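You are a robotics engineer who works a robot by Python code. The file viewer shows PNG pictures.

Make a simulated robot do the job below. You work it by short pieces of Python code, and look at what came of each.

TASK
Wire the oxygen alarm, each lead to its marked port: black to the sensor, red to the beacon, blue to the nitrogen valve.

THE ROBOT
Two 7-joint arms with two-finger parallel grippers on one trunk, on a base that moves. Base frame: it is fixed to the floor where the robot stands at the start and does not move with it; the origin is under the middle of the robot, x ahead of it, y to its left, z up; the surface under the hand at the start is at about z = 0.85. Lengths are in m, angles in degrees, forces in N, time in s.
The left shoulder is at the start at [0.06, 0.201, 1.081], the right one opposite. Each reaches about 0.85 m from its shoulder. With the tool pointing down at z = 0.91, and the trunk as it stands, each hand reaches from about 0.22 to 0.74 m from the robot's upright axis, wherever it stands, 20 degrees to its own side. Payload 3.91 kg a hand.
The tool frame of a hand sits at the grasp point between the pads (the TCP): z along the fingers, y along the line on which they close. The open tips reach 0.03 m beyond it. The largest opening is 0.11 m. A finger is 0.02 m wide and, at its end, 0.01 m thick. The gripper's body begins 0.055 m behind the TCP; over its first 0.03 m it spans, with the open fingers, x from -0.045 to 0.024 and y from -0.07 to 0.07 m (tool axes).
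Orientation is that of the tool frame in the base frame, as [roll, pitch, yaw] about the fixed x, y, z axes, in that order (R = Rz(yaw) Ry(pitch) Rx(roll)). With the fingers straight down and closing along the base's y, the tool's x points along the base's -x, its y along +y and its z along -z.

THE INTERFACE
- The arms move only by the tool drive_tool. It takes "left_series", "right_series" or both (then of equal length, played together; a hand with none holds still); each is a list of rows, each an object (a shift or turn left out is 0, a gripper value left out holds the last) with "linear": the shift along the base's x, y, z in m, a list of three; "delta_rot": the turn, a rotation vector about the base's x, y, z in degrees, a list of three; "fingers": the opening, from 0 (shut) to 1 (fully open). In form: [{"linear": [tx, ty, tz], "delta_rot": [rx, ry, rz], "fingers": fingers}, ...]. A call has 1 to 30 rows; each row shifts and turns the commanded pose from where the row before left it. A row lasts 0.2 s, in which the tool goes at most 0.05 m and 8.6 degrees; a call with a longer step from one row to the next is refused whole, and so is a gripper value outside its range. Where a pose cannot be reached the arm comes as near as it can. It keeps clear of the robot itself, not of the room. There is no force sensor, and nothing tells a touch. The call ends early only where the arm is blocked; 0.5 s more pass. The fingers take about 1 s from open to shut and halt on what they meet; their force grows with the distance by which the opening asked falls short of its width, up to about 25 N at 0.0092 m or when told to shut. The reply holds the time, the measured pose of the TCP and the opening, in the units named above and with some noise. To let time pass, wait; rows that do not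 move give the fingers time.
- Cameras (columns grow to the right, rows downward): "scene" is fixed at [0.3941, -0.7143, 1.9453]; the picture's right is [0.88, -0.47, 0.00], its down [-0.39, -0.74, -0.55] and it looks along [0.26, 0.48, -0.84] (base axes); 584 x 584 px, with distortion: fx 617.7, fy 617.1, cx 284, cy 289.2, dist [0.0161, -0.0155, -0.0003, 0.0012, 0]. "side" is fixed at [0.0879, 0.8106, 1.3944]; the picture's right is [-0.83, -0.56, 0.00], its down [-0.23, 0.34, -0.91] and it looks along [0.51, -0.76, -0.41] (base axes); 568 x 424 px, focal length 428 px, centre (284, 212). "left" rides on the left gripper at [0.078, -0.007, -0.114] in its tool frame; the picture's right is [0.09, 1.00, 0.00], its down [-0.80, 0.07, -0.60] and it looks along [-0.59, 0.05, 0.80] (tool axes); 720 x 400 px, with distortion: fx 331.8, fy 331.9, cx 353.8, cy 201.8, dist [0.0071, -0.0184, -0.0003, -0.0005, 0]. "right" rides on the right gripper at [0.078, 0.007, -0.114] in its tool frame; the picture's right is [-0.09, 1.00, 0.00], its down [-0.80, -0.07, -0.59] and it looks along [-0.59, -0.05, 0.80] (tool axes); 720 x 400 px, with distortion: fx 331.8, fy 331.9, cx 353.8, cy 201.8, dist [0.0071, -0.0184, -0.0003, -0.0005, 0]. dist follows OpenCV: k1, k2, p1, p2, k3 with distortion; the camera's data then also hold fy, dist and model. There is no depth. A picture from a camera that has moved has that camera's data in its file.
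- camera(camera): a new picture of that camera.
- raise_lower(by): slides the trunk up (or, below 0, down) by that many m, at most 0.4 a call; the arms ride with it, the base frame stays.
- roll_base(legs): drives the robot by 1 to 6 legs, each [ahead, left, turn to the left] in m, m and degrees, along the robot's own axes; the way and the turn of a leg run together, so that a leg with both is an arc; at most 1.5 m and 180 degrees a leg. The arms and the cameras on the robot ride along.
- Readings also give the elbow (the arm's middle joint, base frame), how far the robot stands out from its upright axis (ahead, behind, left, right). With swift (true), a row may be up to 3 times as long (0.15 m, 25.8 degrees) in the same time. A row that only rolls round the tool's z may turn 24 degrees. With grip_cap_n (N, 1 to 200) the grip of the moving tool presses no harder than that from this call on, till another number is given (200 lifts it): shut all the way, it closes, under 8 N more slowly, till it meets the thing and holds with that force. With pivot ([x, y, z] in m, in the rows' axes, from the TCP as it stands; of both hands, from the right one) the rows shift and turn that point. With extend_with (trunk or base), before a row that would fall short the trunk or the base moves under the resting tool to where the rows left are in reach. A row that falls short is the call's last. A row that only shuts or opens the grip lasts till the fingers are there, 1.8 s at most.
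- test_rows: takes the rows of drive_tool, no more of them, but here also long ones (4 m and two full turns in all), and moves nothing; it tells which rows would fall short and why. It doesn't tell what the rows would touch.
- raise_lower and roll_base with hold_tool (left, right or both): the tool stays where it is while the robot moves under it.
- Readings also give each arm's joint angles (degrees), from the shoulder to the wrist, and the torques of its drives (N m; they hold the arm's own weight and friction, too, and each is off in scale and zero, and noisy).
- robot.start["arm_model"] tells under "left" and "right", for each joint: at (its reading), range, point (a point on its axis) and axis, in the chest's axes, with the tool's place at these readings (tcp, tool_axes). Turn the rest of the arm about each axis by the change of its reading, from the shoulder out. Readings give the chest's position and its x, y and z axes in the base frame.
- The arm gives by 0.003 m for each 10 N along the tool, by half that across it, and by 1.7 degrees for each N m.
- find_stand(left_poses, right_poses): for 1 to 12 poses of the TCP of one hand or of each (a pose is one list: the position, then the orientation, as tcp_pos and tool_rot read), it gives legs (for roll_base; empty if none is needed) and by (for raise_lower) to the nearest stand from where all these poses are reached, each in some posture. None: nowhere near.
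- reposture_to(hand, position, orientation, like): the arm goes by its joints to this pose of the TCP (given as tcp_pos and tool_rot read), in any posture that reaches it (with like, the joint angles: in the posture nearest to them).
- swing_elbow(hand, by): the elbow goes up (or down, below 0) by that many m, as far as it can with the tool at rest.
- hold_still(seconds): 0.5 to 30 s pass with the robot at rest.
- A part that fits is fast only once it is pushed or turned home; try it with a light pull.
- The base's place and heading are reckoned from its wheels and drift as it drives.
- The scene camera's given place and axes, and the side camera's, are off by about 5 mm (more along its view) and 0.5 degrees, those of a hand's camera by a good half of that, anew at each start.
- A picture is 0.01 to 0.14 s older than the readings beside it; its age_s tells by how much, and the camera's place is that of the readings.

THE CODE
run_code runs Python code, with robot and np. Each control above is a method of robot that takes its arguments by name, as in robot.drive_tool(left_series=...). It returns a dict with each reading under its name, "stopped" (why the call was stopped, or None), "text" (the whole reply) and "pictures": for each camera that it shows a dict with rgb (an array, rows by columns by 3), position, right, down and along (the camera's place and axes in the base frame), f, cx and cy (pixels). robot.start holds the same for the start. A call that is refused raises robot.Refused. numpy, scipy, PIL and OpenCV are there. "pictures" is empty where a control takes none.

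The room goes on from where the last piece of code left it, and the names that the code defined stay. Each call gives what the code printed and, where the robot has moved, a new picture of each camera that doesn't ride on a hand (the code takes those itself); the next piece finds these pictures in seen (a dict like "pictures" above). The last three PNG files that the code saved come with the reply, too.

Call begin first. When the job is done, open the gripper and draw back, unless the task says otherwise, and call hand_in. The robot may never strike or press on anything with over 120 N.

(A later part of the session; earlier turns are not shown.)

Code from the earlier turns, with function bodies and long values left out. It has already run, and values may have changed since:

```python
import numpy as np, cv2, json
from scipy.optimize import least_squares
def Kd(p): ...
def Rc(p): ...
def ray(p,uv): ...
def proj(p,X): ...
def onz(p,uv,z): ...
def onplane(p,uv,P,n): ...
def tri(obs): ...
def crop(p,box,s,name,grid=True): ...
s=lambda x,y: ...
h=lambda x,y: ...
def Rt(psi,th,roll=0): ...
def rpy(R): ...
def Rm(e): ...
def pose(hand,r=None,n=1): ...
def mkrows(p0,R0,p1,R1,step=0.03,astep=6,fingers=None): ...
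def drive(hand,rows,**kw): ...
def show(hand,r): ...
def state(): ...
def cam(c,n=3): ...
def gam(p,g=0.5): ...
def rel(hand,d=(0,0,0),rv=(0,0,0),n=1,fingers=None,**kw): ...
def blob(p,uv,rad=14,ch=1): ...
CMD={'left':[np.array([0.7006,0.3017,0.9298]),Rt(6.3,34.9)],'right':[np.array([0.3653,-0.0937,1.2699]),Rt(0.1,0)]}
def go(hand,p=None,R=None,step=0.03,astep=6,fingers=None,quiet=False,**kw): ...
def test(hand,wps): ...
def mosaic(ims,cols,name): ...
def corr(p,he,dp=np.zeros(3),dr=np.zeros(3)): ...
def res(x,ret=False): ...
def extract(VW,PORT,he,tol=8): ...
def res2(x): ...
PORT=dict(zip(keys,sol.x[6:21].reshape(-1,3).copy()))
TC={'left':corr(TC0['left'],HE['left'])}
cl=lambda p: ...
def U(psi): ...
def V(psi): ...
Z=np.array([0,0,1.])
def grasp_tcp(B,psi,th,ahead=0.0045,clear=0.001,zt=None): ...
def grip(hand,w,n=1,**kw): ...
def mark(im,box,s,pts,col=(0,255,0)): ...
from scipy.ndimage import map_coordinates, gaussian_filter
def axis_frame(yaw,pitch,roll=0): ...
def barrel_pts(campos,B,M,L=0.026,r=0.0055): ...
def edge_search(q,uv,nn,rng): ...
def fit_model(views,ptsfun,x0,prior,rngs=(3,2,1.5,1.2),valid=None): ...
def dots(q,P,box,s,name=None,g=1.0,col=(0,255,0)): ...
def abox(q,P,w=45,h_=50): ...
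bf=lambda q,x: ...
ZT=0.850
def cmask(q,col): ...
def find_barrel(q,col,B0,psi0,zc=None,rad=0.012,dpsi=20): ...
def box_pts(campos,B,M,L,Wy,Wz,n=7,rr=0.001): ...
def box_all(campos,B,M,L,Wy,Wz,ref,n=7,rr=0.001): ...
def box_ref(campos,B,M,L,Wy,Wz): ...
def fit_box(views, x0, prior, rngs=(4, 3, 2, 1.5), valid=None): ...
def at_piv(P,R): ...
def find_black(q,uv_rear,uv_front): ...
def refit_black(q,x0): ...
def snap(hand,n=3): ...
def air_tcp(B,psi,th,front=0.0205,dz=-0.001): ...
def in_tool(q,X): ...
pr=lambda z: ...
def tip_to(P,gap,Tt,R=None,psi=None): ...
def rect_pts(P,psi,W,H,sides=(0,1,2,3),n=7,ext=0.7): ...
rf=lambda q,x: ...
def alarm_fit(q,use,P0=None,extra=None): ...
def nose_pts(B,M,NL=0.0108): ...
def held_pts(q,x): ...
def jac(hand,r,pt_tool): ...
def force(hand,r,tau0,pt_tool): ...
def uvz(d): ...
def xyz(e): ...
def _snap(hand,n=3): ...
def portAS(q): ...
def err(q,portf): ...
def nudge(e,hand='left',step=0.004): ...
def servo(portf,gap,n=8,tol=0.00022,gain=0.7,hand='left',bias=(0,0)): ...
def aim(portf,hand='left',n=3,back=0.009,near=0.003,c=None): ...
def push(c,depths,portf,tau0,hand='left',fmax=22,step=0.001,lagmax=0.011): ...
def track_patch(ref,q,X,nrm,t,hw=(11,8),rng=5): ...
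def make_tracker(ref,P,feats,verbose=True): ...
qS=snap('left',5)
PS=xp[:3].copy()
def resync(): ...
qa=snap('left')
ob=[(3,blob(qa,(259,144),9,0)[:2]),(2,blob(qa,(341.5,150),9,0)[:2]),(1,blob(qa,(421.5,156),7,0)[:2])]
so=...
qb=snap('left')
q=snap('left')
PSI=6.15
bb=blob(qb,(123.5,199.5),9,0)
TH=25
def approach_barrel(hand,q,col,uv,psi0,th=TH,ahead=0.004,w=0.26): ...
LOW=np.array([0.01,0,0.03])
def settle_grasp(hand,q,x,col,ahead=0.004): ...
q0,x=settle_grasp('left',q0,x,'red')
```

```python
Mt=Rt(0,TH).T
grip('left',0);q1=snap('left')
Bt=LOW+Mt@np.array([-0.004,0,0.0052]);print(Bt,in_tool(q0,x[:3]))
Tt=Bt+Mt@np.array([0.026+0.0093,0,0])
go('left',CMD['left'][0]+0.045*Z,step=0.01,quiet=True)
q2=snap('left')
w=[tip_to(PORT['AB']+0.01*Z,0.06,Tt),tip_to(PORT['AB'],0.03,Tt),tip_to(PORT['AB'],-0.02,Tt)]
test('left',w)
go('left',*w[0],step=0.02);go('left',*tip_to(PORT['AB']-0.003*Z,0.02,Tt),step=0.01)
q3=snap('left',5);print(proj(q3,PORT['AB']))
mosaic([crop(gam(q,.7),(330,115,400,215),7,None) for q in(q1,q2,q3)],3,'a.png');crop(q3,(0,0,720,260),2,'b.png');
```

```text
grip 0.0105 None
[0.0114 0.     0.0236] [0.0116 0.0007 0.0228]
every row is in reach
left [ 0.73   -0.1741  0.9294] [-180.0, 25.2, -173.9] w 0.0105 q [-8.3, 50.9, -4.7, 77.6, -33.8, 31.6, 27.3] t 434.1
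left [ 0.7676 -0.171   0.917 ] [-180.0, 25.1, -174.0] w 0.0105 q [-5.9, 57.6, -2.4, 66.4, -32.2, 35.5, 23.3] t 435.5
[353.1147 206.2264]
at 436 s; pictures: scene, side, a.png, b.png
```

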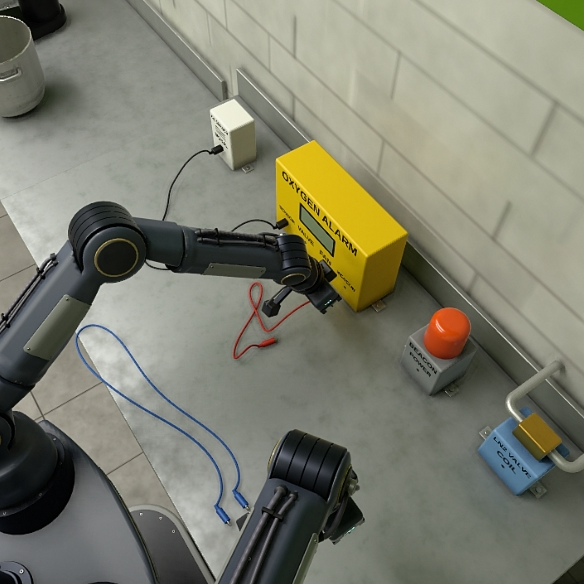

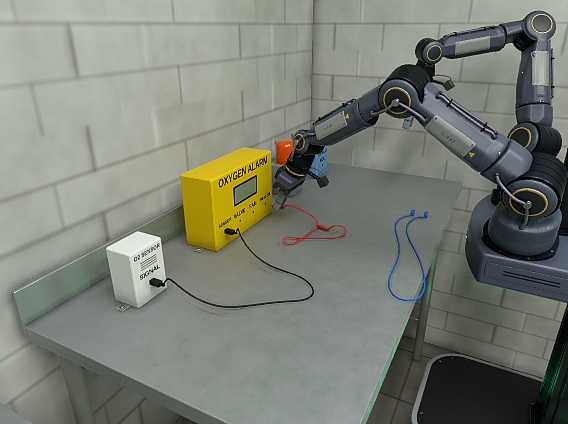

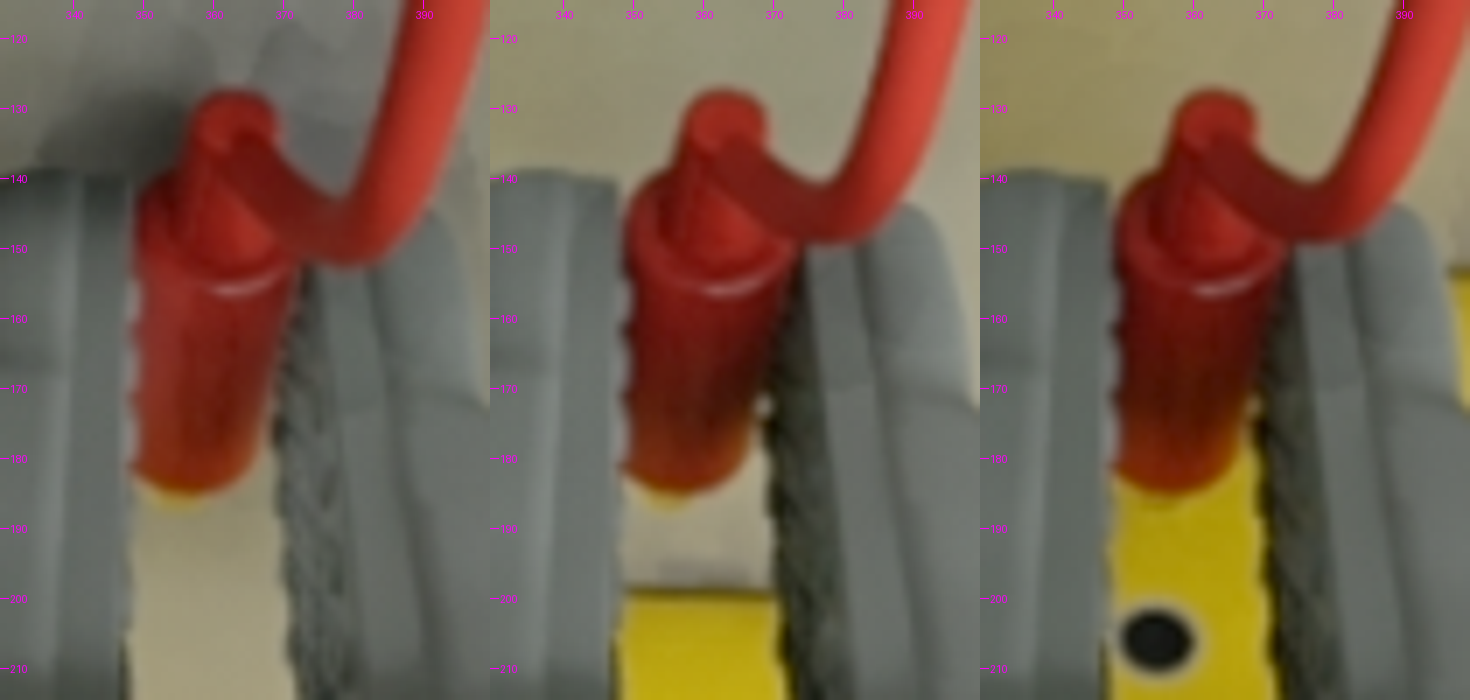

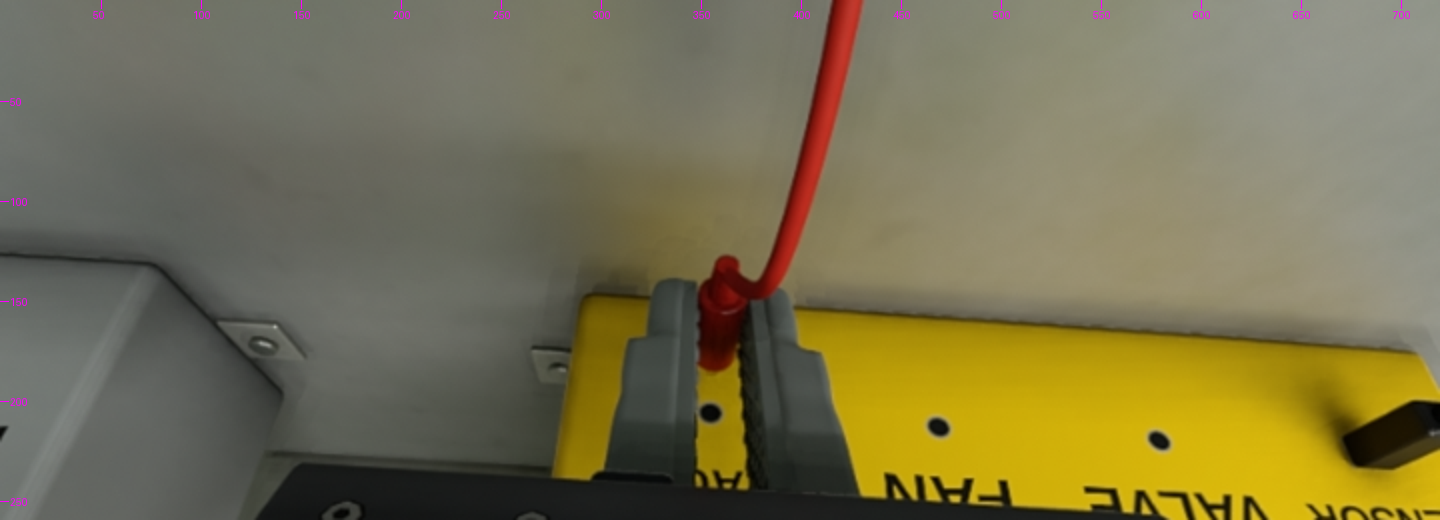

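```python
def held_barrel(q,x):
    M=Mt@axis_frame(x[3],x[4]);B=x[:3];a=M[:,0];c=q['position']-B;cp=c-a*np.dot(c,a);e1=cp/np.linalg.norm(cp);e2=np.cross(a,e1);P=[];T=[]
    def arc(t,r,fs):
        for f_ in np.radians(fs):P.append(B+a*t+r*(np.cos(f_)*e1+np.sin(f_)*e2));T.append(-np.sin(f_)*e1+np.cos(f_)*e2)
    arc(0.026,0.0056,np.linspace(-62,62,15));arc(-0.010,x[5],np.linspace(110,250,11))
    return np.array(P),np.array(T)
def fit_held(hand,q,B0,pitch_sd=0.3,show_='a.png'):
    qt=dict(TC[hand],rgb=q['rgb'])
    # coarse start from the colour image
    xh,e=fit_model([qt],held_barrel,np.r_[B0,0,0,0.0025],[(B0[0],.0008),(0,.001),(B0[2],.0005),(0,.7),(0,pitch_sd),(0.0025,.0003)],rngs=(3,2,1.5,1))
    M=Mt@axis_frame(xh[3],xh[4]);T_=xh[:3]+M[:,0]*(0.026+0.0093);print('held',(xh[:3]*1000).round(2),xh[3:5].round(2),round(xh[5]*1000,2),'res',round(e,2),'tip',(T_*1000).round(2))
    im=dots(qt,np.r_[held_barrel(qt,xh)[0],[T_]],(325,112,395,215),9,show_,0.7)
    return xh,T_
xh,Tt=fit_held('left',q3,Bt)
q=q3;xa,_=alarm_fit(q,['AV','AF']);Pp=xa[:3]-0.21*V(xa[3])-0.21*np.radians(xa[4])*Z
b=blob(q,proj(q,Pp),7,0);dAB=onplane(q,b[:2],Pp,U(PSI))-Pp;print(xa,b,'dAB',dAB*1000)
ob=[(3,b[:2])]+[(i,blob(q,proj(q,xa[:3]-0.07*i*V(PSI)),11,0)[:2]) for i in(1,2)]
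so=least_squares(lambda x:np.concatenate([proj(q,x[:3]-0.07*i*V(x[3])-0.07*i*np.radians(x[4])*Z)-b for i,b in ob]),xa,x_scale=[.001,.001,.001,.1,.1]);print('free fit',so.x,so.fun)
def portAB(q):
    xa,_=alarm_fit(q,['AV','AF']);return xa[:3]-0.21*V(xa[3])-0.21*np.radians(xa[4])*Z+dAB
print(portAB(q),so.x[:3]-0.21*V(so.x[3])-0.21*np.radians(so.x[4])*Z,PORT['AB'])
```

```text
held [10.44  0.23 23.61] [ 0.17 -0.07] 2.49 res 0.08 tip [-21.53   0.34  38.57]
[ 0.7981  0.0449  0.8942  6.2383 -0.1673] [354.4144 206.0826  85.9872] dAB [-0.026   0.2416  0.076 ]
free fit [ 0.798   0.0452  0.8941  6.5083 -0.0686] [-0.0001  0.0024 -0.0002  0.0025  0.0003 -0.0049]
[ 0.8209 -0.1636  0.8949] [ 0.8218 -0.1634  0.8944] [ 0.8225 -0.1641  0.8942]
at 436 s; pictures: a.png
```

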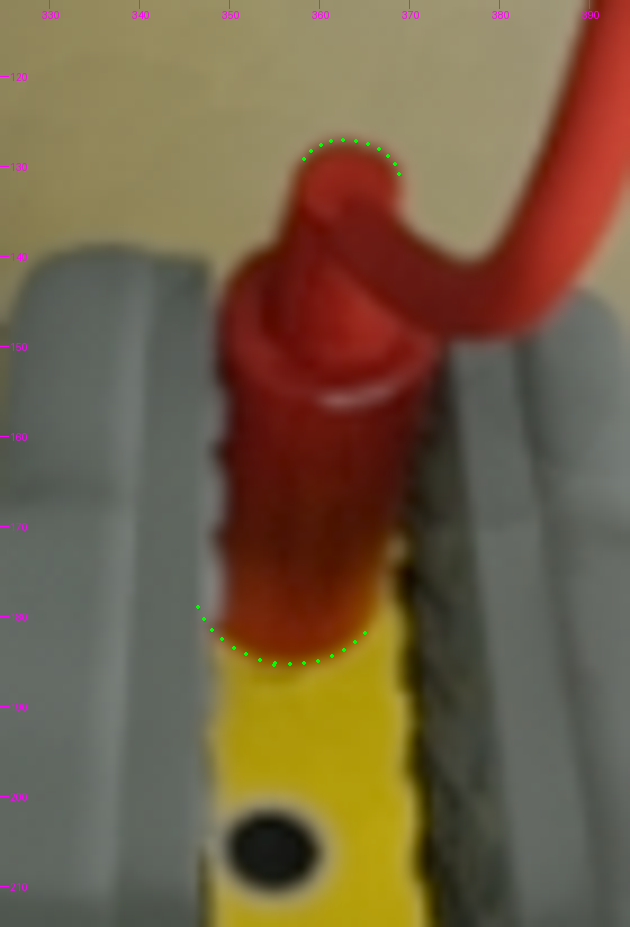

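```python
PSI=6.35
q=q3;xa,_=alarm_fit(q,['AV','AF']);Pp=xa[:3]-0.21*V(xa[3])-0.21*np.radians(xa[4])*Z
dAB=so.x[:3]-0.21*V(so.x[3])-0.21*np.radians(so.x[4])*Z-Pp;print(dAB*1000)
go('left',None,Rt(PSI,TH),quiet=True)
c,q=aim(portAB,n=4)
a=crop(gam(q,.7),(330,115,395,215),8,None)
tau0=np.mean([state()['left_joint torques'] for _ in range(2)],0)
q=push(c,[0.001,0.0025,0.004],portAB,tau0,lagmax=0.0022,fmax=5)
mosaic([a,crop(gam(q,.7),(330,115,395,215),8,None)],2,'a.png')
```

```text
[ 0.3692  0.1561 -0.1593]
  e [ 3.11 -0.86 -0.7 ] [ 762.73 -254.09  919.95]
  e [ 3.4  -0.27 -0.55] [ 763.13 -254.35  919.4 ]
  e [2.34 1.   0.55] [ 762.27 -253.23  920.22]
  e [ 2.83  1.07 -0.14] [ 762.54 -252.82  919.71]
cmd 1.0 depth 0.44 lat [-0.02 -0.03] F [ 1.3 -0.9 -2. ] rot [ 0.  -0.2  0.1]
cmd 2.5 depth 1.52 lat [-0.18  0.14] F [ 2.5  0.2 -0.6] rot [-0.1 -0.   0.1]
cmd 4.0 depth 2.70 lat [-0.23  0.28] F [ 4.6  0.  -2.8] rot [ 0.1 -0.   0.1]
at 451 s; pictures: scene, side, a.png
```

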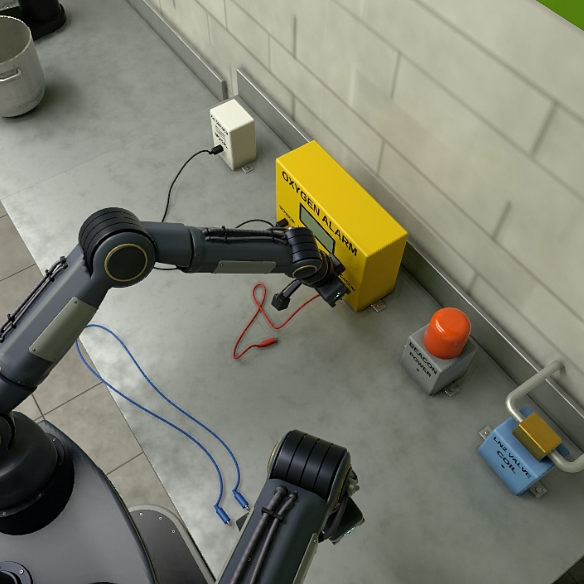

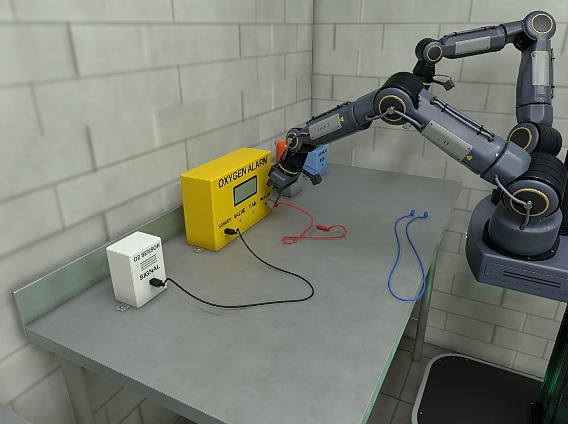

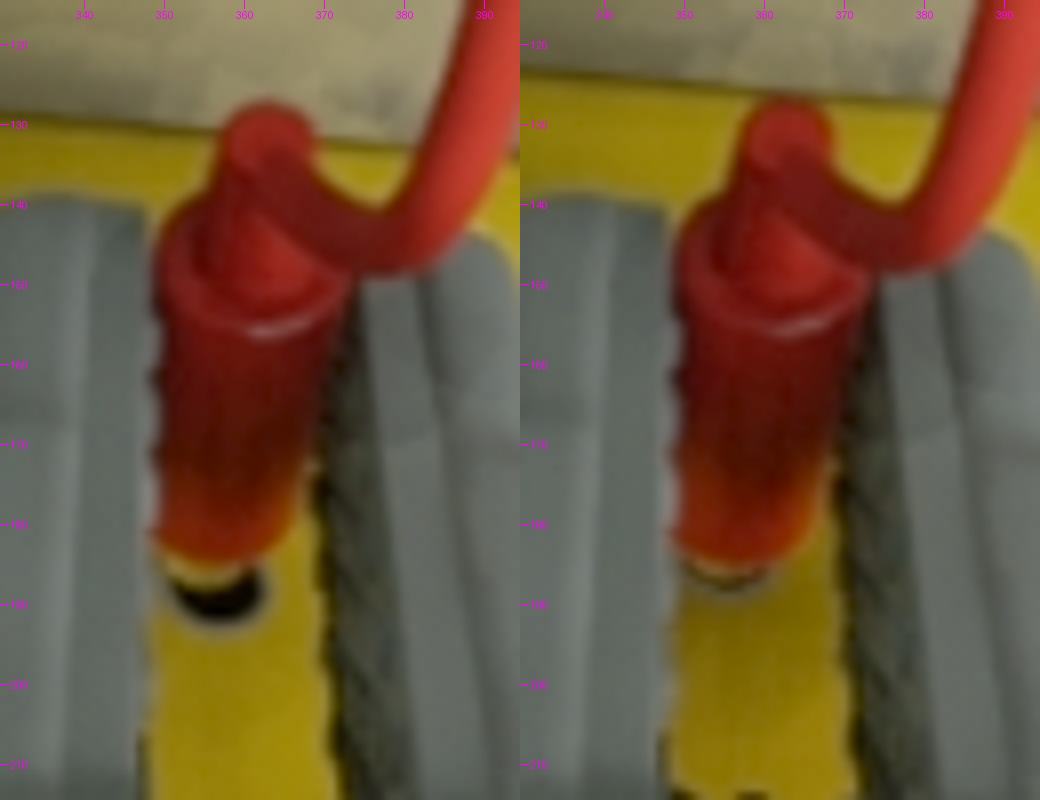

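```python
c=c+[0,0,0.0004]
q=push(c,[0.006,0.008,0.010,0.012],portAB,tau0,fmax=12,lagmax=0.005)
fit_held('left',q,xh[:3],pitch_sd=5);
```

```text
cmd 6.0 depth 3.23 lat [-0.1  -0.03] F [ 5.6 -0.3 -1.7] rot [-0.   0.2  0.1]
cmd 8.0 depth 4.52 lat [-0.23  0.14] F [ 8.3 -0.2 -2.4] rot [-0.   0.4  0.1]
cmd 10.0 depth 7.36 lat [-0.25  0.21] F [ 7.7  0.3 -1.1] rot [0.  0.4 0.1]
cmd 12.0 depth 9.32 lat [-0.24  0.13] F [ 8.7  0.7 -2.6] rot [-0.1  0.3 -0. ]
held [10.42  0.2  23.59] [0.71 1.2 ] 2.53 res 0.1 tip [-21.87   0.64  37.83]
at 457 s; pictures: scene, side, a.png
```

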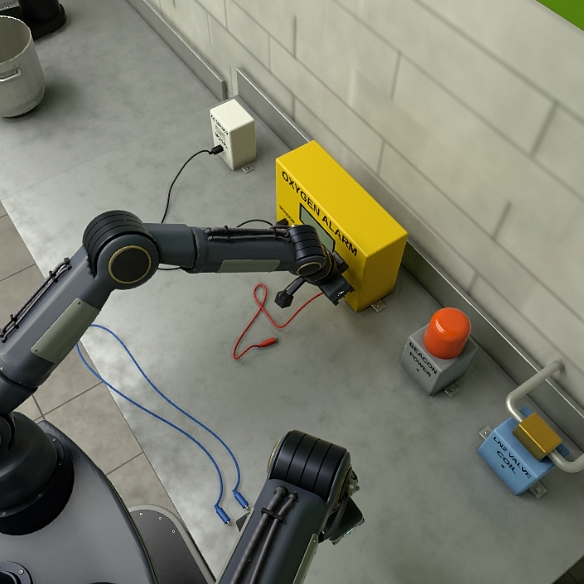

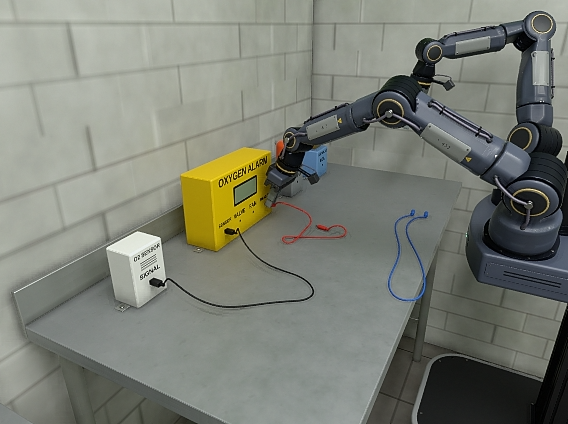

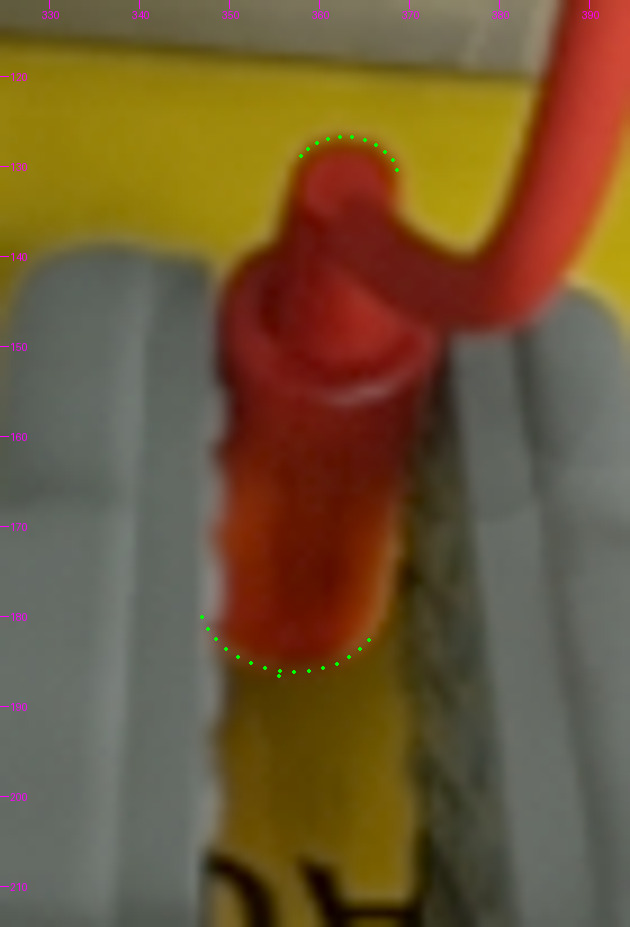

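```python
q=push(c,[0.0135,0.015,0.016],portAB,tau0,fmax=15)
fit_held('left',q,xh[:3],pitch_sd=5)
for d in [0.011,0.009,0.008,0.007,0.006]:
    q=push(c,[d],portAB,tau0)
    if force('left',q['r'],tau0,Tt)[0]<-2.8:break
```

```text
cmd 13.5 depth 9.20 lat [-0.18  0.05] F [11.4  0.1 -1.8] rot [-0.1  0.6  0. ]
cmd 15.0 depth 9.07 lat [-0.12  0.01] F [14.9  0.  -2.3] rot [-0.1  0.9 -0. ]
cmd 16.0 depth 9.02 lat [-0.1   0.02] F [18.  -0.1 -2.6] rot [-0.2  1.  -0. ]
held [10.49  0.19 23.6 ] [0.56 1.06] 2.53 res 0.09 tip [-21.77   0.54  37.92]
cmd 11.0 depth 9.21 lat [-0.18  0.14] F [ 7.   0.6 -0.8] rot [-0.   0.4 -0.1]
cmd 9.0 depth 9.24 lat [-0.23  0.11] F [0.  0.7 0.8] rot [-0.1  0.   0.1]
cmd 8.0 depth 9.02 lat [-0.16 -0.01] F [-2.1  1.4  0.9] rot [-0.1 -0.2 -0.1]
miss AV
cmd 7.0 depth 8.03 lat [ 0.46 -0.84] F [-5.   1.3  1.9] rot [-0.  -0.4  0.1]
at 465 s; pictures: scene, side, a.png
```

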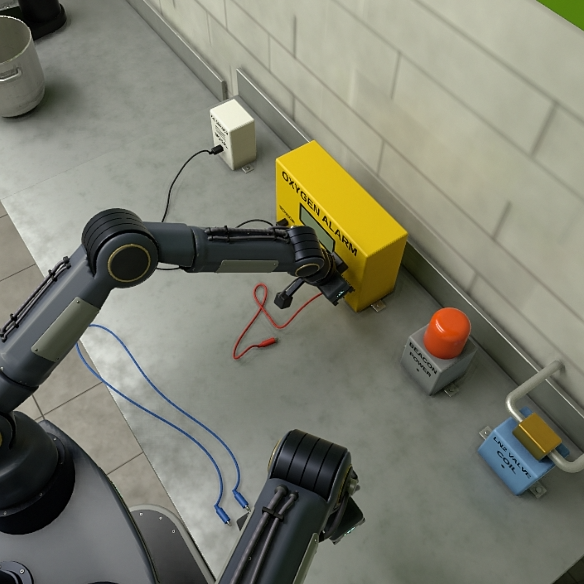

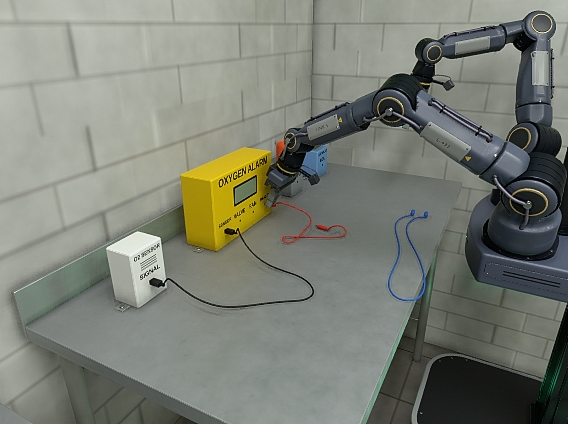

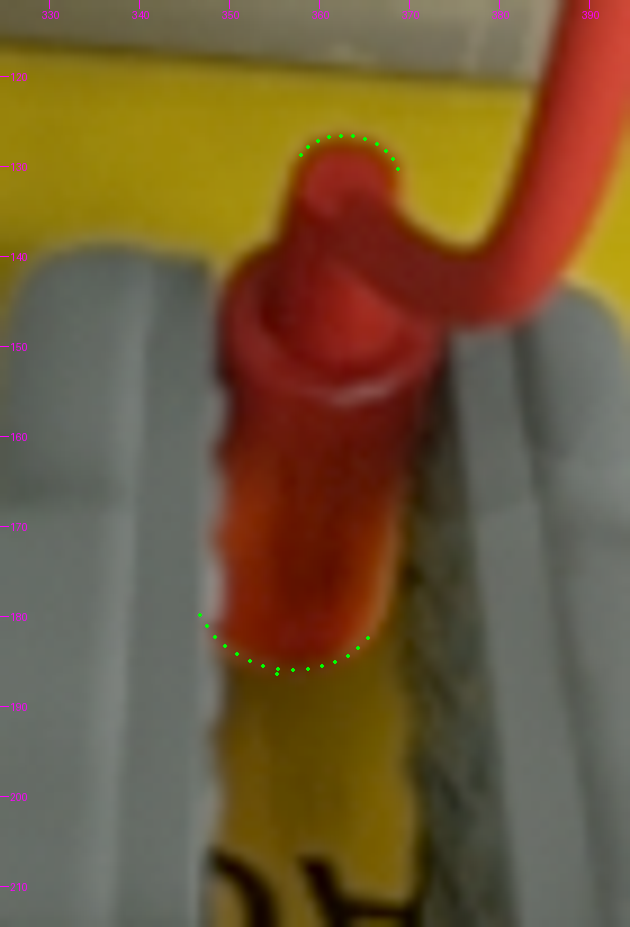

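```python
q=push(c,[0.011,0.015,0.0098],portAB,tau0)
grip('left',0.03)
p,R=CMD['left']
go('left',p+0.035*Z-0.008*U(PSI),step=0.006,quiet=True)
q=snap('left');a=crop(gam(q,.7),(310,60,410,170),7,None)
go('left',p+0.06*Z-0.06*U(PSI),step=0.015,quiet=True)
go('left',[0.755,-0.25,0.96],Rt(55,25))
q=snap('left');crop(q,(0,0,720,260),2,'b.png');b=crop(gam(q,.7),abox(q,PORT['AB']-0.015*U(PSI),50,55),7,None);mosaic([a,b],2,'a.png')
```

```text
cmd 11.0 depth 9.06 lat [-0.2   0.05] F [3.5 1.2 0.3] rot [-0.1  0.1 -0.1]
miss AV
cmd 15.0 depth 8.01 lat [ 0.53 -0.87] F [11.5  0.4 -1.3] rot [-0.1  0.8  0.1]
cmd 9.8 depth 9.05 lat [-0.16  0.01] F [2.  0.3 1.1] rot [ 0.   0.2 -0. ]
grip 0.0297 None
left [ 0.7558 -0.2482  0.96  ] [179.5, 25.4, -125.2] w 0.0297 q [-27.6, 66.8, -20.2, 51.6, -27.1, 62.1, 78.1] t 476.1
at 477 s; pictures: scene, side, b.png, a.png
```

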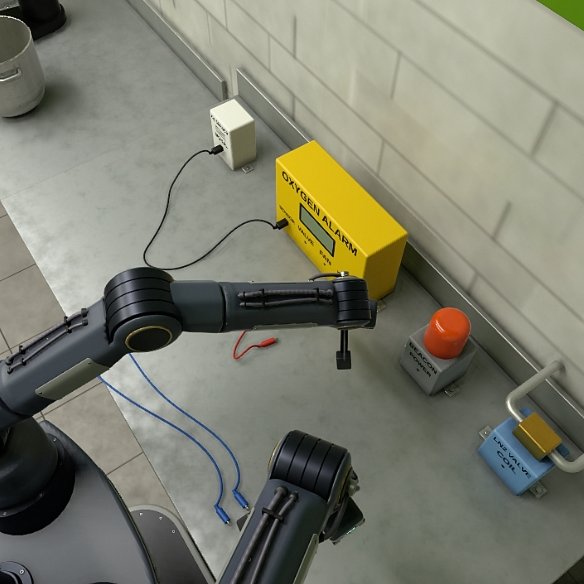

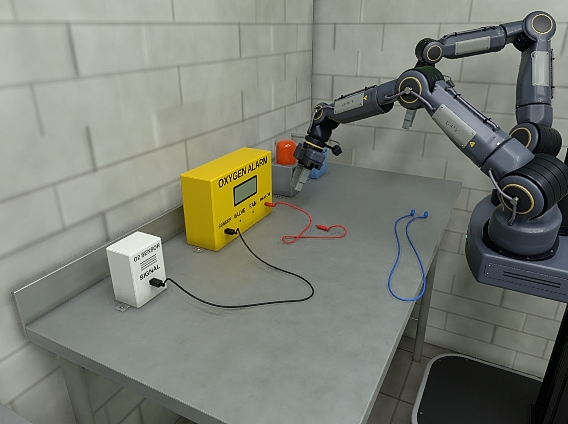

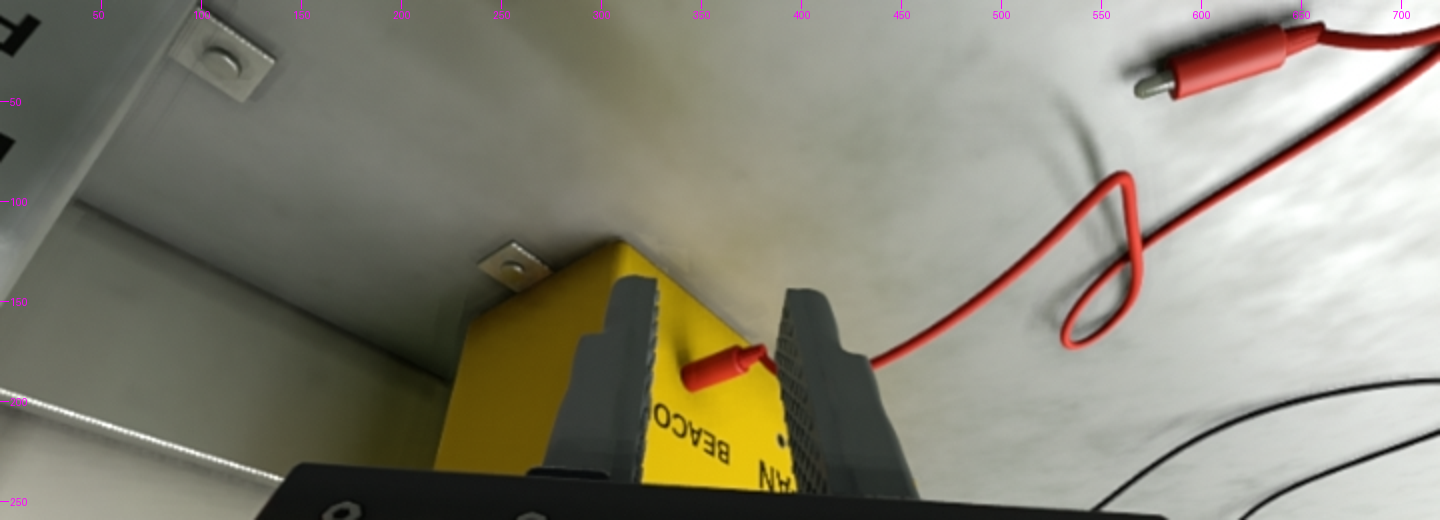

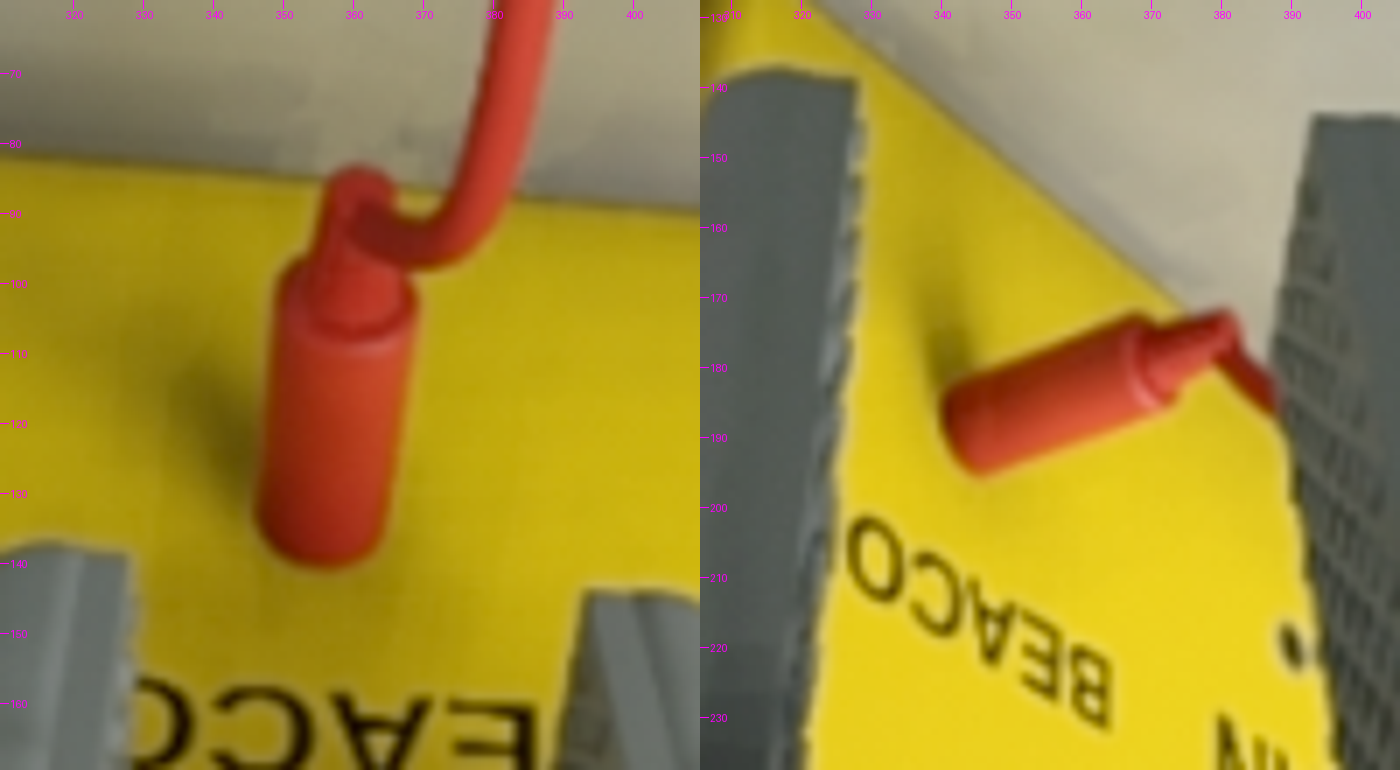

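```python
e=onz(q,(638,22),0.8557);t_=onz(q,(590,41),0.8557);print(e,t_,np.degrees(np.arctan2(*(t_-e)[[1,0]])))
ps0=np.degrees(np.arctan2(*(t_-e)[[1,0]]))
go('left',[0.68,-0.22,0.97],Rt(20,25),quiet=True)
p,R=grasp_tcp(e,ps0,TH)
go('left',p+0.045*Z-0.01*U(ps0),R)
w=[tip_to(PORT['B']+0.02*Z,0.07,Tt),tip_to(PORT['B'],0.03,Tt),tip_to(PORT['B'],-0.01,Tt),tip_to(PORT['B'],-0.02,Tt)]
test('left',w)
q=snap('left');crop(q,(200,0,620,220),3,'b.png');print(proj(q,e))
```

```text
[ 0.6216 -0.1842  0.8557] [ 0.6444 -0.1831  0.8557] 2.7302057963802473
left [ 0.6133 -0.1834  0.9267] [179.8, 25.0, -177.4] w 0.0297 q [-15.6, 37.7, -12.9, 106.3, -43.3, 17.5, 38.3] t 479.4
every row is in reach
[358.1297  89.1009]
at 480 s; pictures: scene, side, b.png
```

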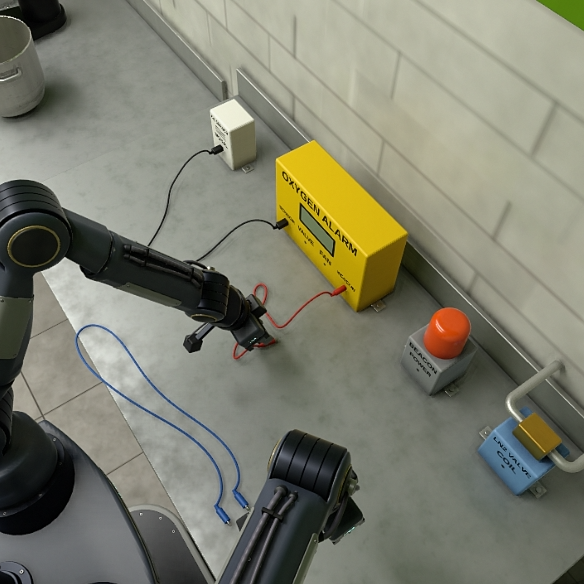

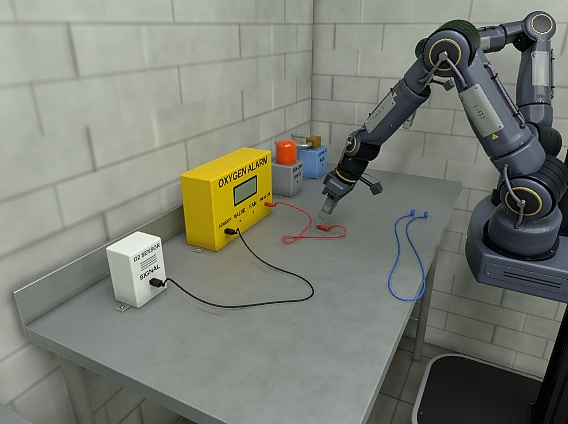

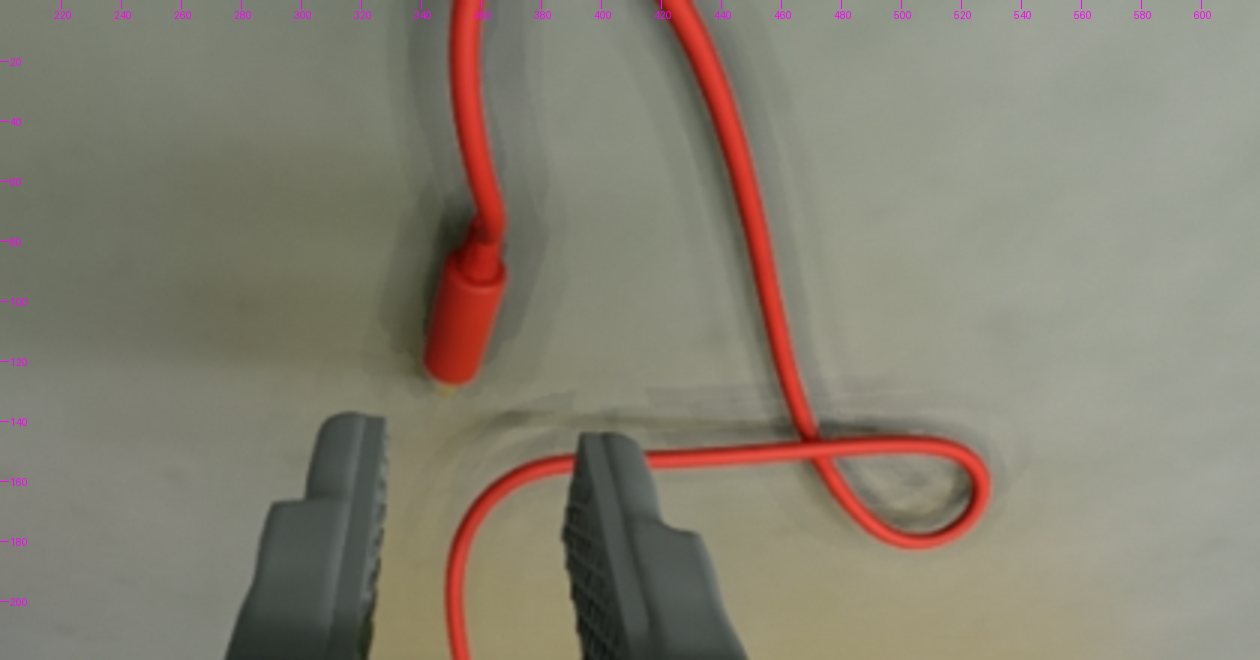

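```python
q0,x=approach_barrel('left',q,'red',(358,89),-6)
xf,e=fit_model([q0],bf,x,[None,None,(x[2],0.0007),None,(0,5),(0.026,1e-5),(0.0058,1e-5)],rngs=(2,1.5));print('free pitch',xf,e)
q0,x=settle_grasp('left',q0,x,'red')
dots(q0,bf(q0,x)[0],(300,100,420,220),8,'a.png',0.7);
```

```text
barrel [ 0.6205 -0.1842  0.8557 -3.3599] score 1.0 res 0.12
barrel [ 0.6197 -0.1851  0.8557 -3.608 ] score 1.0 res 0.15
off [ 0.0009  0.0004 -0.0014]
barrel [ 0.6203 -0.1837  0.8557 -4.5002] score 1.0 res 0.17
off [ 0.0006  0.001  -0.0011]
barrel [ 0.6196 -0.1849  0.8557 -3.0002] score 1.0 res 0.21
left to go (along, across, z) [-1.0874 -1.5106 -1.448 ] F [-0.1 -0.2 -0.1]
free pitch [ 0.6198 -0.1849  0.8556 -3.0334  0.0287  0.026   0.0058] 0.2153148075059762
low z 0.8520 F [ 0.5  0.2 -0.7]
low z 0.8505 F [-0.1  0.3  0.4]
low z 0.8505 F [ 0.4  0.2 -0.5]
low z 0.8500 F [-0.   0.  -0.8]
low z 0.8500 F [-1.3 -1.2 -2.4]
barrel [ 0.6194 -0.1844  0.8556 -3.2248] score 1.0 res 0.2
shift along, across -0.056807625546760686 -1.3792355747881744
barrel [ 0.6206 -0.1833  0.8556 -3.8722] score 1.0 res 0.2
low corner vs rear: ahead 3.3 across -0.9 below axis 4.7 [-0.1  0.1 -0.1]
at 491 s; pictures: scene, side, a.png
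```

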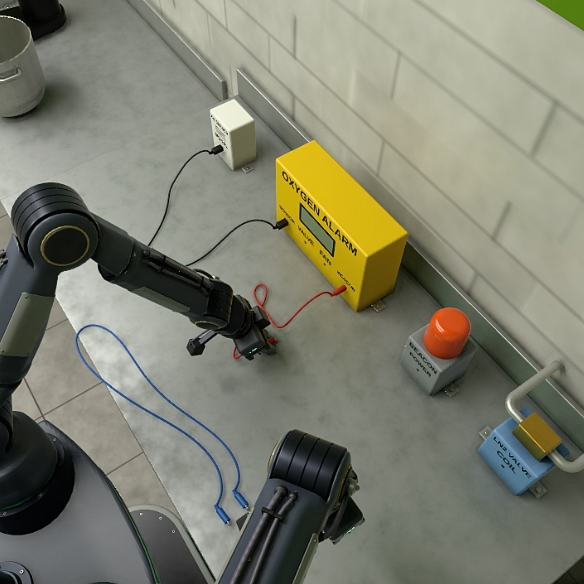

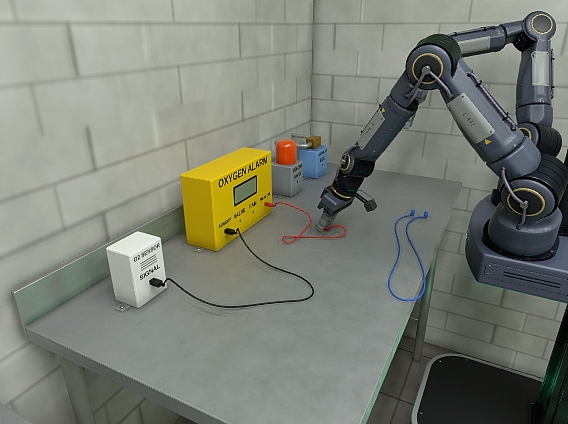

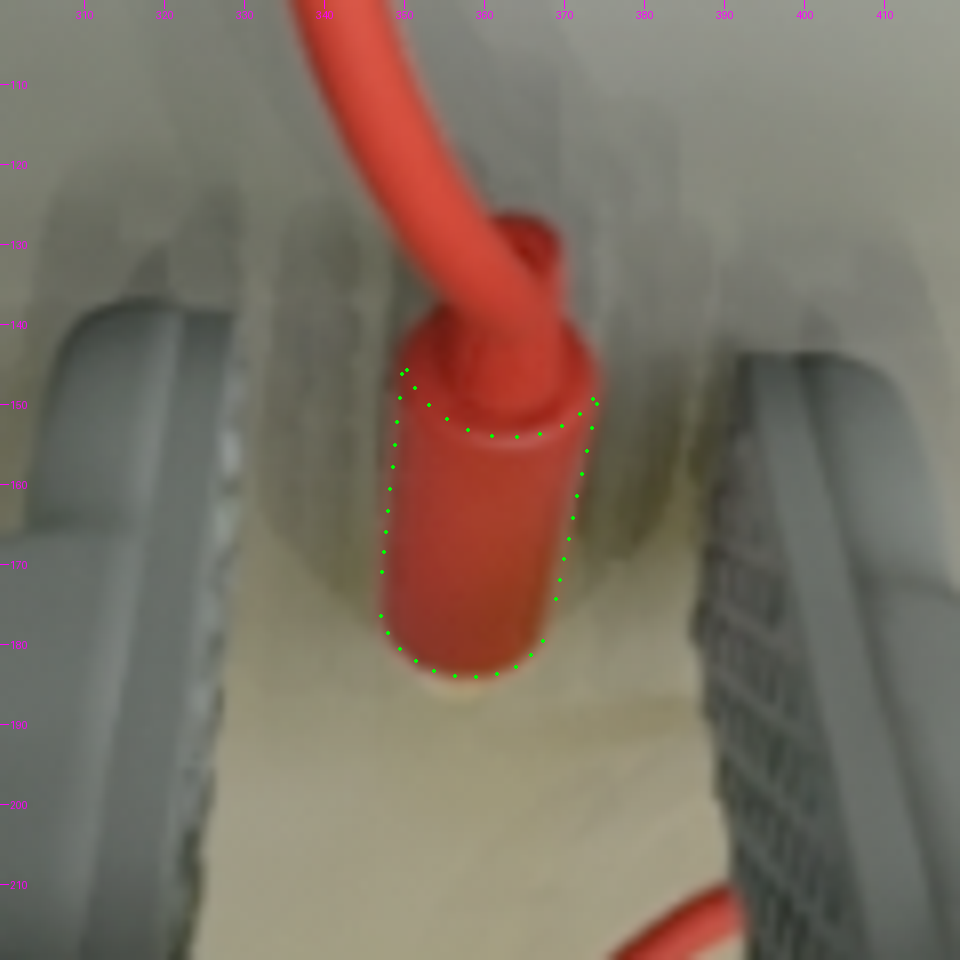

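```python
grip('left',0);q1=snap('left')
Bt=LOW+Mt@np.array([-0.0036,0,0.005])
xh,Tt=fit_held('left',q1,Bt,show_=None)
go('left',CMD['left'][0]+0.05*Z,step=0.01,quiet=True)
q2=snap('left')
r=go('right',[0.50,-0.62,1.15],Rt(10,10));print(r['stands out'])
go('left',[0.70,-0.33,0.935],Rt(PSI,TH),step=0.02,quiet=True)
go('left',*tip_to(PORT['B']+0.01*Z,0.06,Tt),step=0.02);go('left',*tip_to(PORT['B']-0.003*Z,0.022,Tt),step=0.01)
q3=snap('left',5);print(proj(q3,PORT['B']))
mosaic([crop(gam(q,.7),(330,115,400,215),7,None) for q in(q1,q2,q3)],3,'a.png');crop(q3,(230,100,490,250),5,'b.png');
```

```text
grip 0.0108 None
held [10.88  0.23 23.84] [-0.02  0.05] 2.67 res 0.07 tip [-21.13   0.21  38.73]
right [ 0.5019 -0.6188  1.151 ] [179.9, 10.1, -169.9] w 0.0301 q [55.6, -8.0, 57.6, 105.4, -13.6, 69.5, 0.5] t 495.3
[0.567, 0.287, 0.328, 0.338]
left [ 0.7515 -0.3934  0.93  ] [179.8, 25.0, -173.8] w 0.0108 q [-29.4, 67.7, -5.0, 58.7, -35.1, 44.6, 47.1] t 499.9
left [ 0.7912 -0.3896  0.9198] [179.8, 25.0, -173.8] w 0.0108 q [-26.3, 74.8, -3.2, 45.2, -33.6, 49.3, 41.3] t 501.4
[350.0487 202.4345]
at 502 s; pictures: scene, side, a.png, b.png
```

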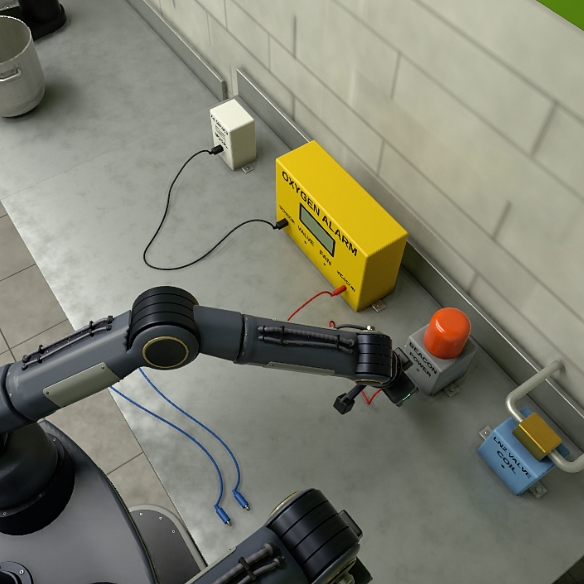

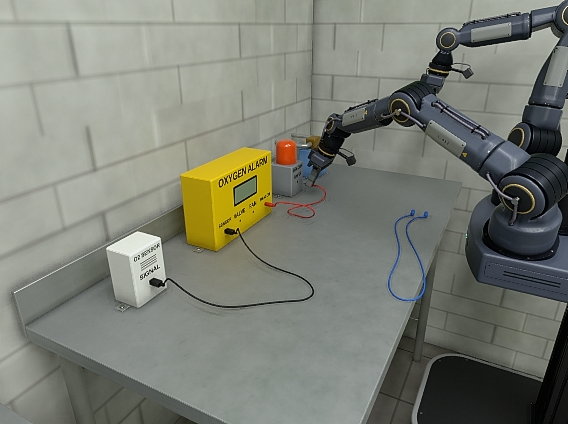

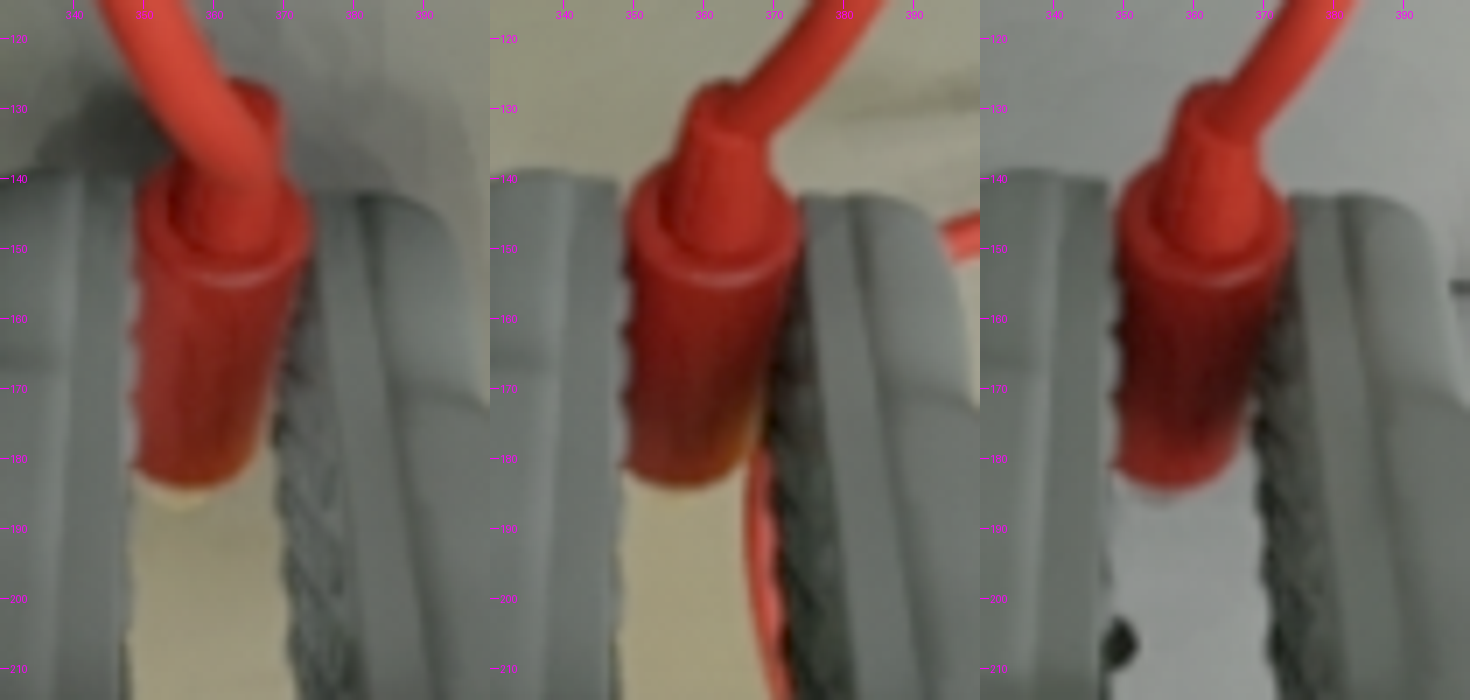

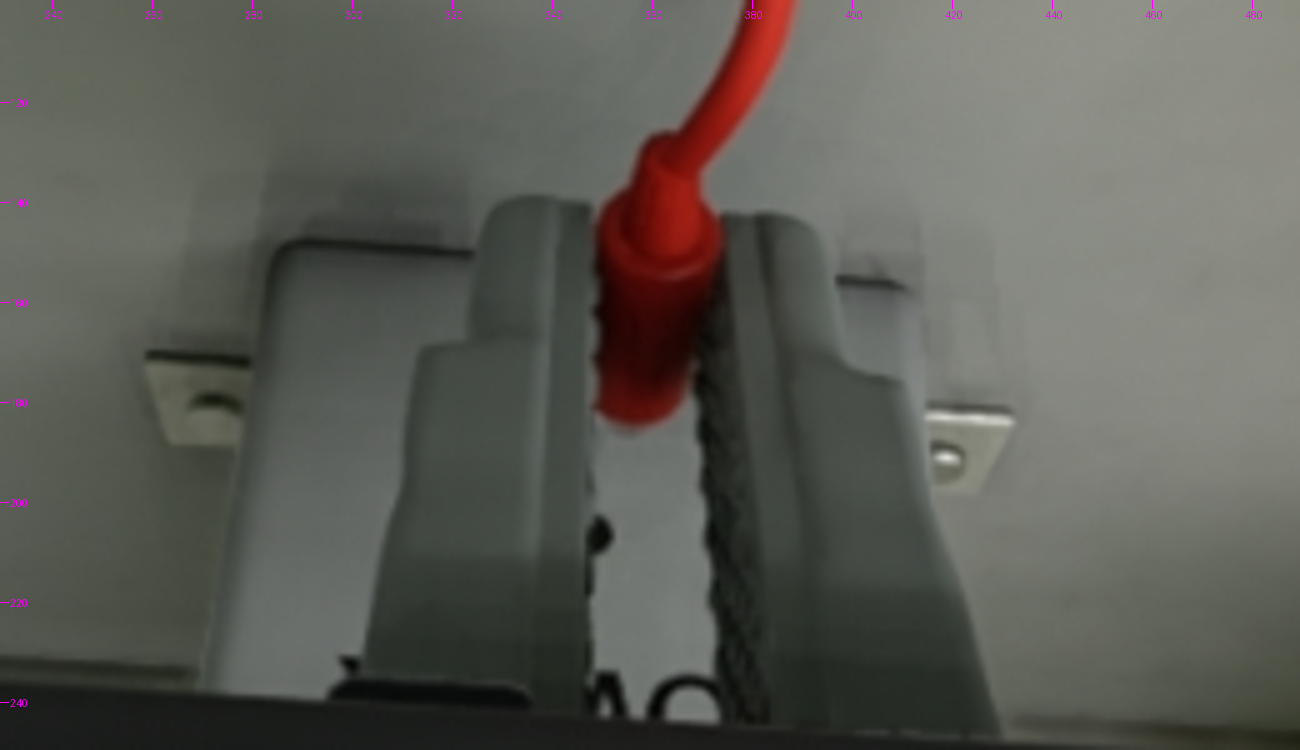

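```python
def dark_line(q,us,v0,slope=0.075,half=5):
    g=gaussian_filter(q['rgb'].astype(float).mean(2),(0.01,1.0));o=[]
    for u in us:
        vc=v0[1]+slope*(u-v0[0]);vv=np.arange(vc-half,vc+half,0.05);pr_=map_coordinates(g,[vv,np.full(len(vv),u)],order=3);o.append((u,vv[pr_.argmin()]))
    return np.array(o)
def foot(q,P,segs):
    pts=np.concatenate([dark_line(q,np.arange(a,b,3),(a,v)) for a,b,v in segs])
    W=np.array([onplane(q,u,P,U(PSI)) for u in pts]);Wz=np.array([uvz(onz(q,u,W[:,2].mean())) for u in pts])
    return P[2]-W[:,2].mean(),-np.degrees(np.polyfit(Wz[:,1],Wz[:,0],1)[0])
print('sensor: port above foot line',foot(qS,PS,[(301,318,151),(404,416,159)]))
c0=CMD['left'][0].copy();vs=[]
for d in(-0.0055,-0.065,0.055,-0.075,0.065):
    go('left',c0+d*V(PSI)-0.004*U(PSI)*(abs(d)>0.01),step=0.02,quiet=True);vs.append(snap('left',4))
go('left',c0-0.0055*V(PSI),step=0.02,quiet=True);qB=snap('left',5);vs.append(qB)
P0=onplane(qB,blob(qB,(356,207),7,0)[:2],PORT['B'],U(PSI))
bs=[blob(q,proj(q,P0),8,0) for q in vs];print(bs)
PB,e=tri([(q,b[:2]) for q,b in zip(vs,bs)]);print(PB,e,uvz(PB))
mosaic([mark(crop(q,abox(q,PB,25,25),5,None),abox(q,PB,25,25),5,proj(q,PB)) for q in vs],6,'a.png');crop(qB,(230,100,490,250),5,'b.png');
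```

```text
sensor: port above foot line (np.float64(0.04160010448571305), np.float64(0.3999128986663156))
[array([355.6079, 206.7582,  68.4456]), array([447.7872, 218.5357,  61.8076]), array([257.4421, 204.2528,  69.3636]), array([464.4654, 219.1367,  62.4327]), array([240.4415, 202.9713,  72.1356]), array([354.8114, 208.1811,  69.355 ])]
[ 0.8477 -0.387   0.8939] [0.32, 0.27, 0.14, 0.33, 0.28, 0.29] [ 0.7997 -0.4784  0.8939]
at 513 s; pictures: scene, side, a.png, b.png
```

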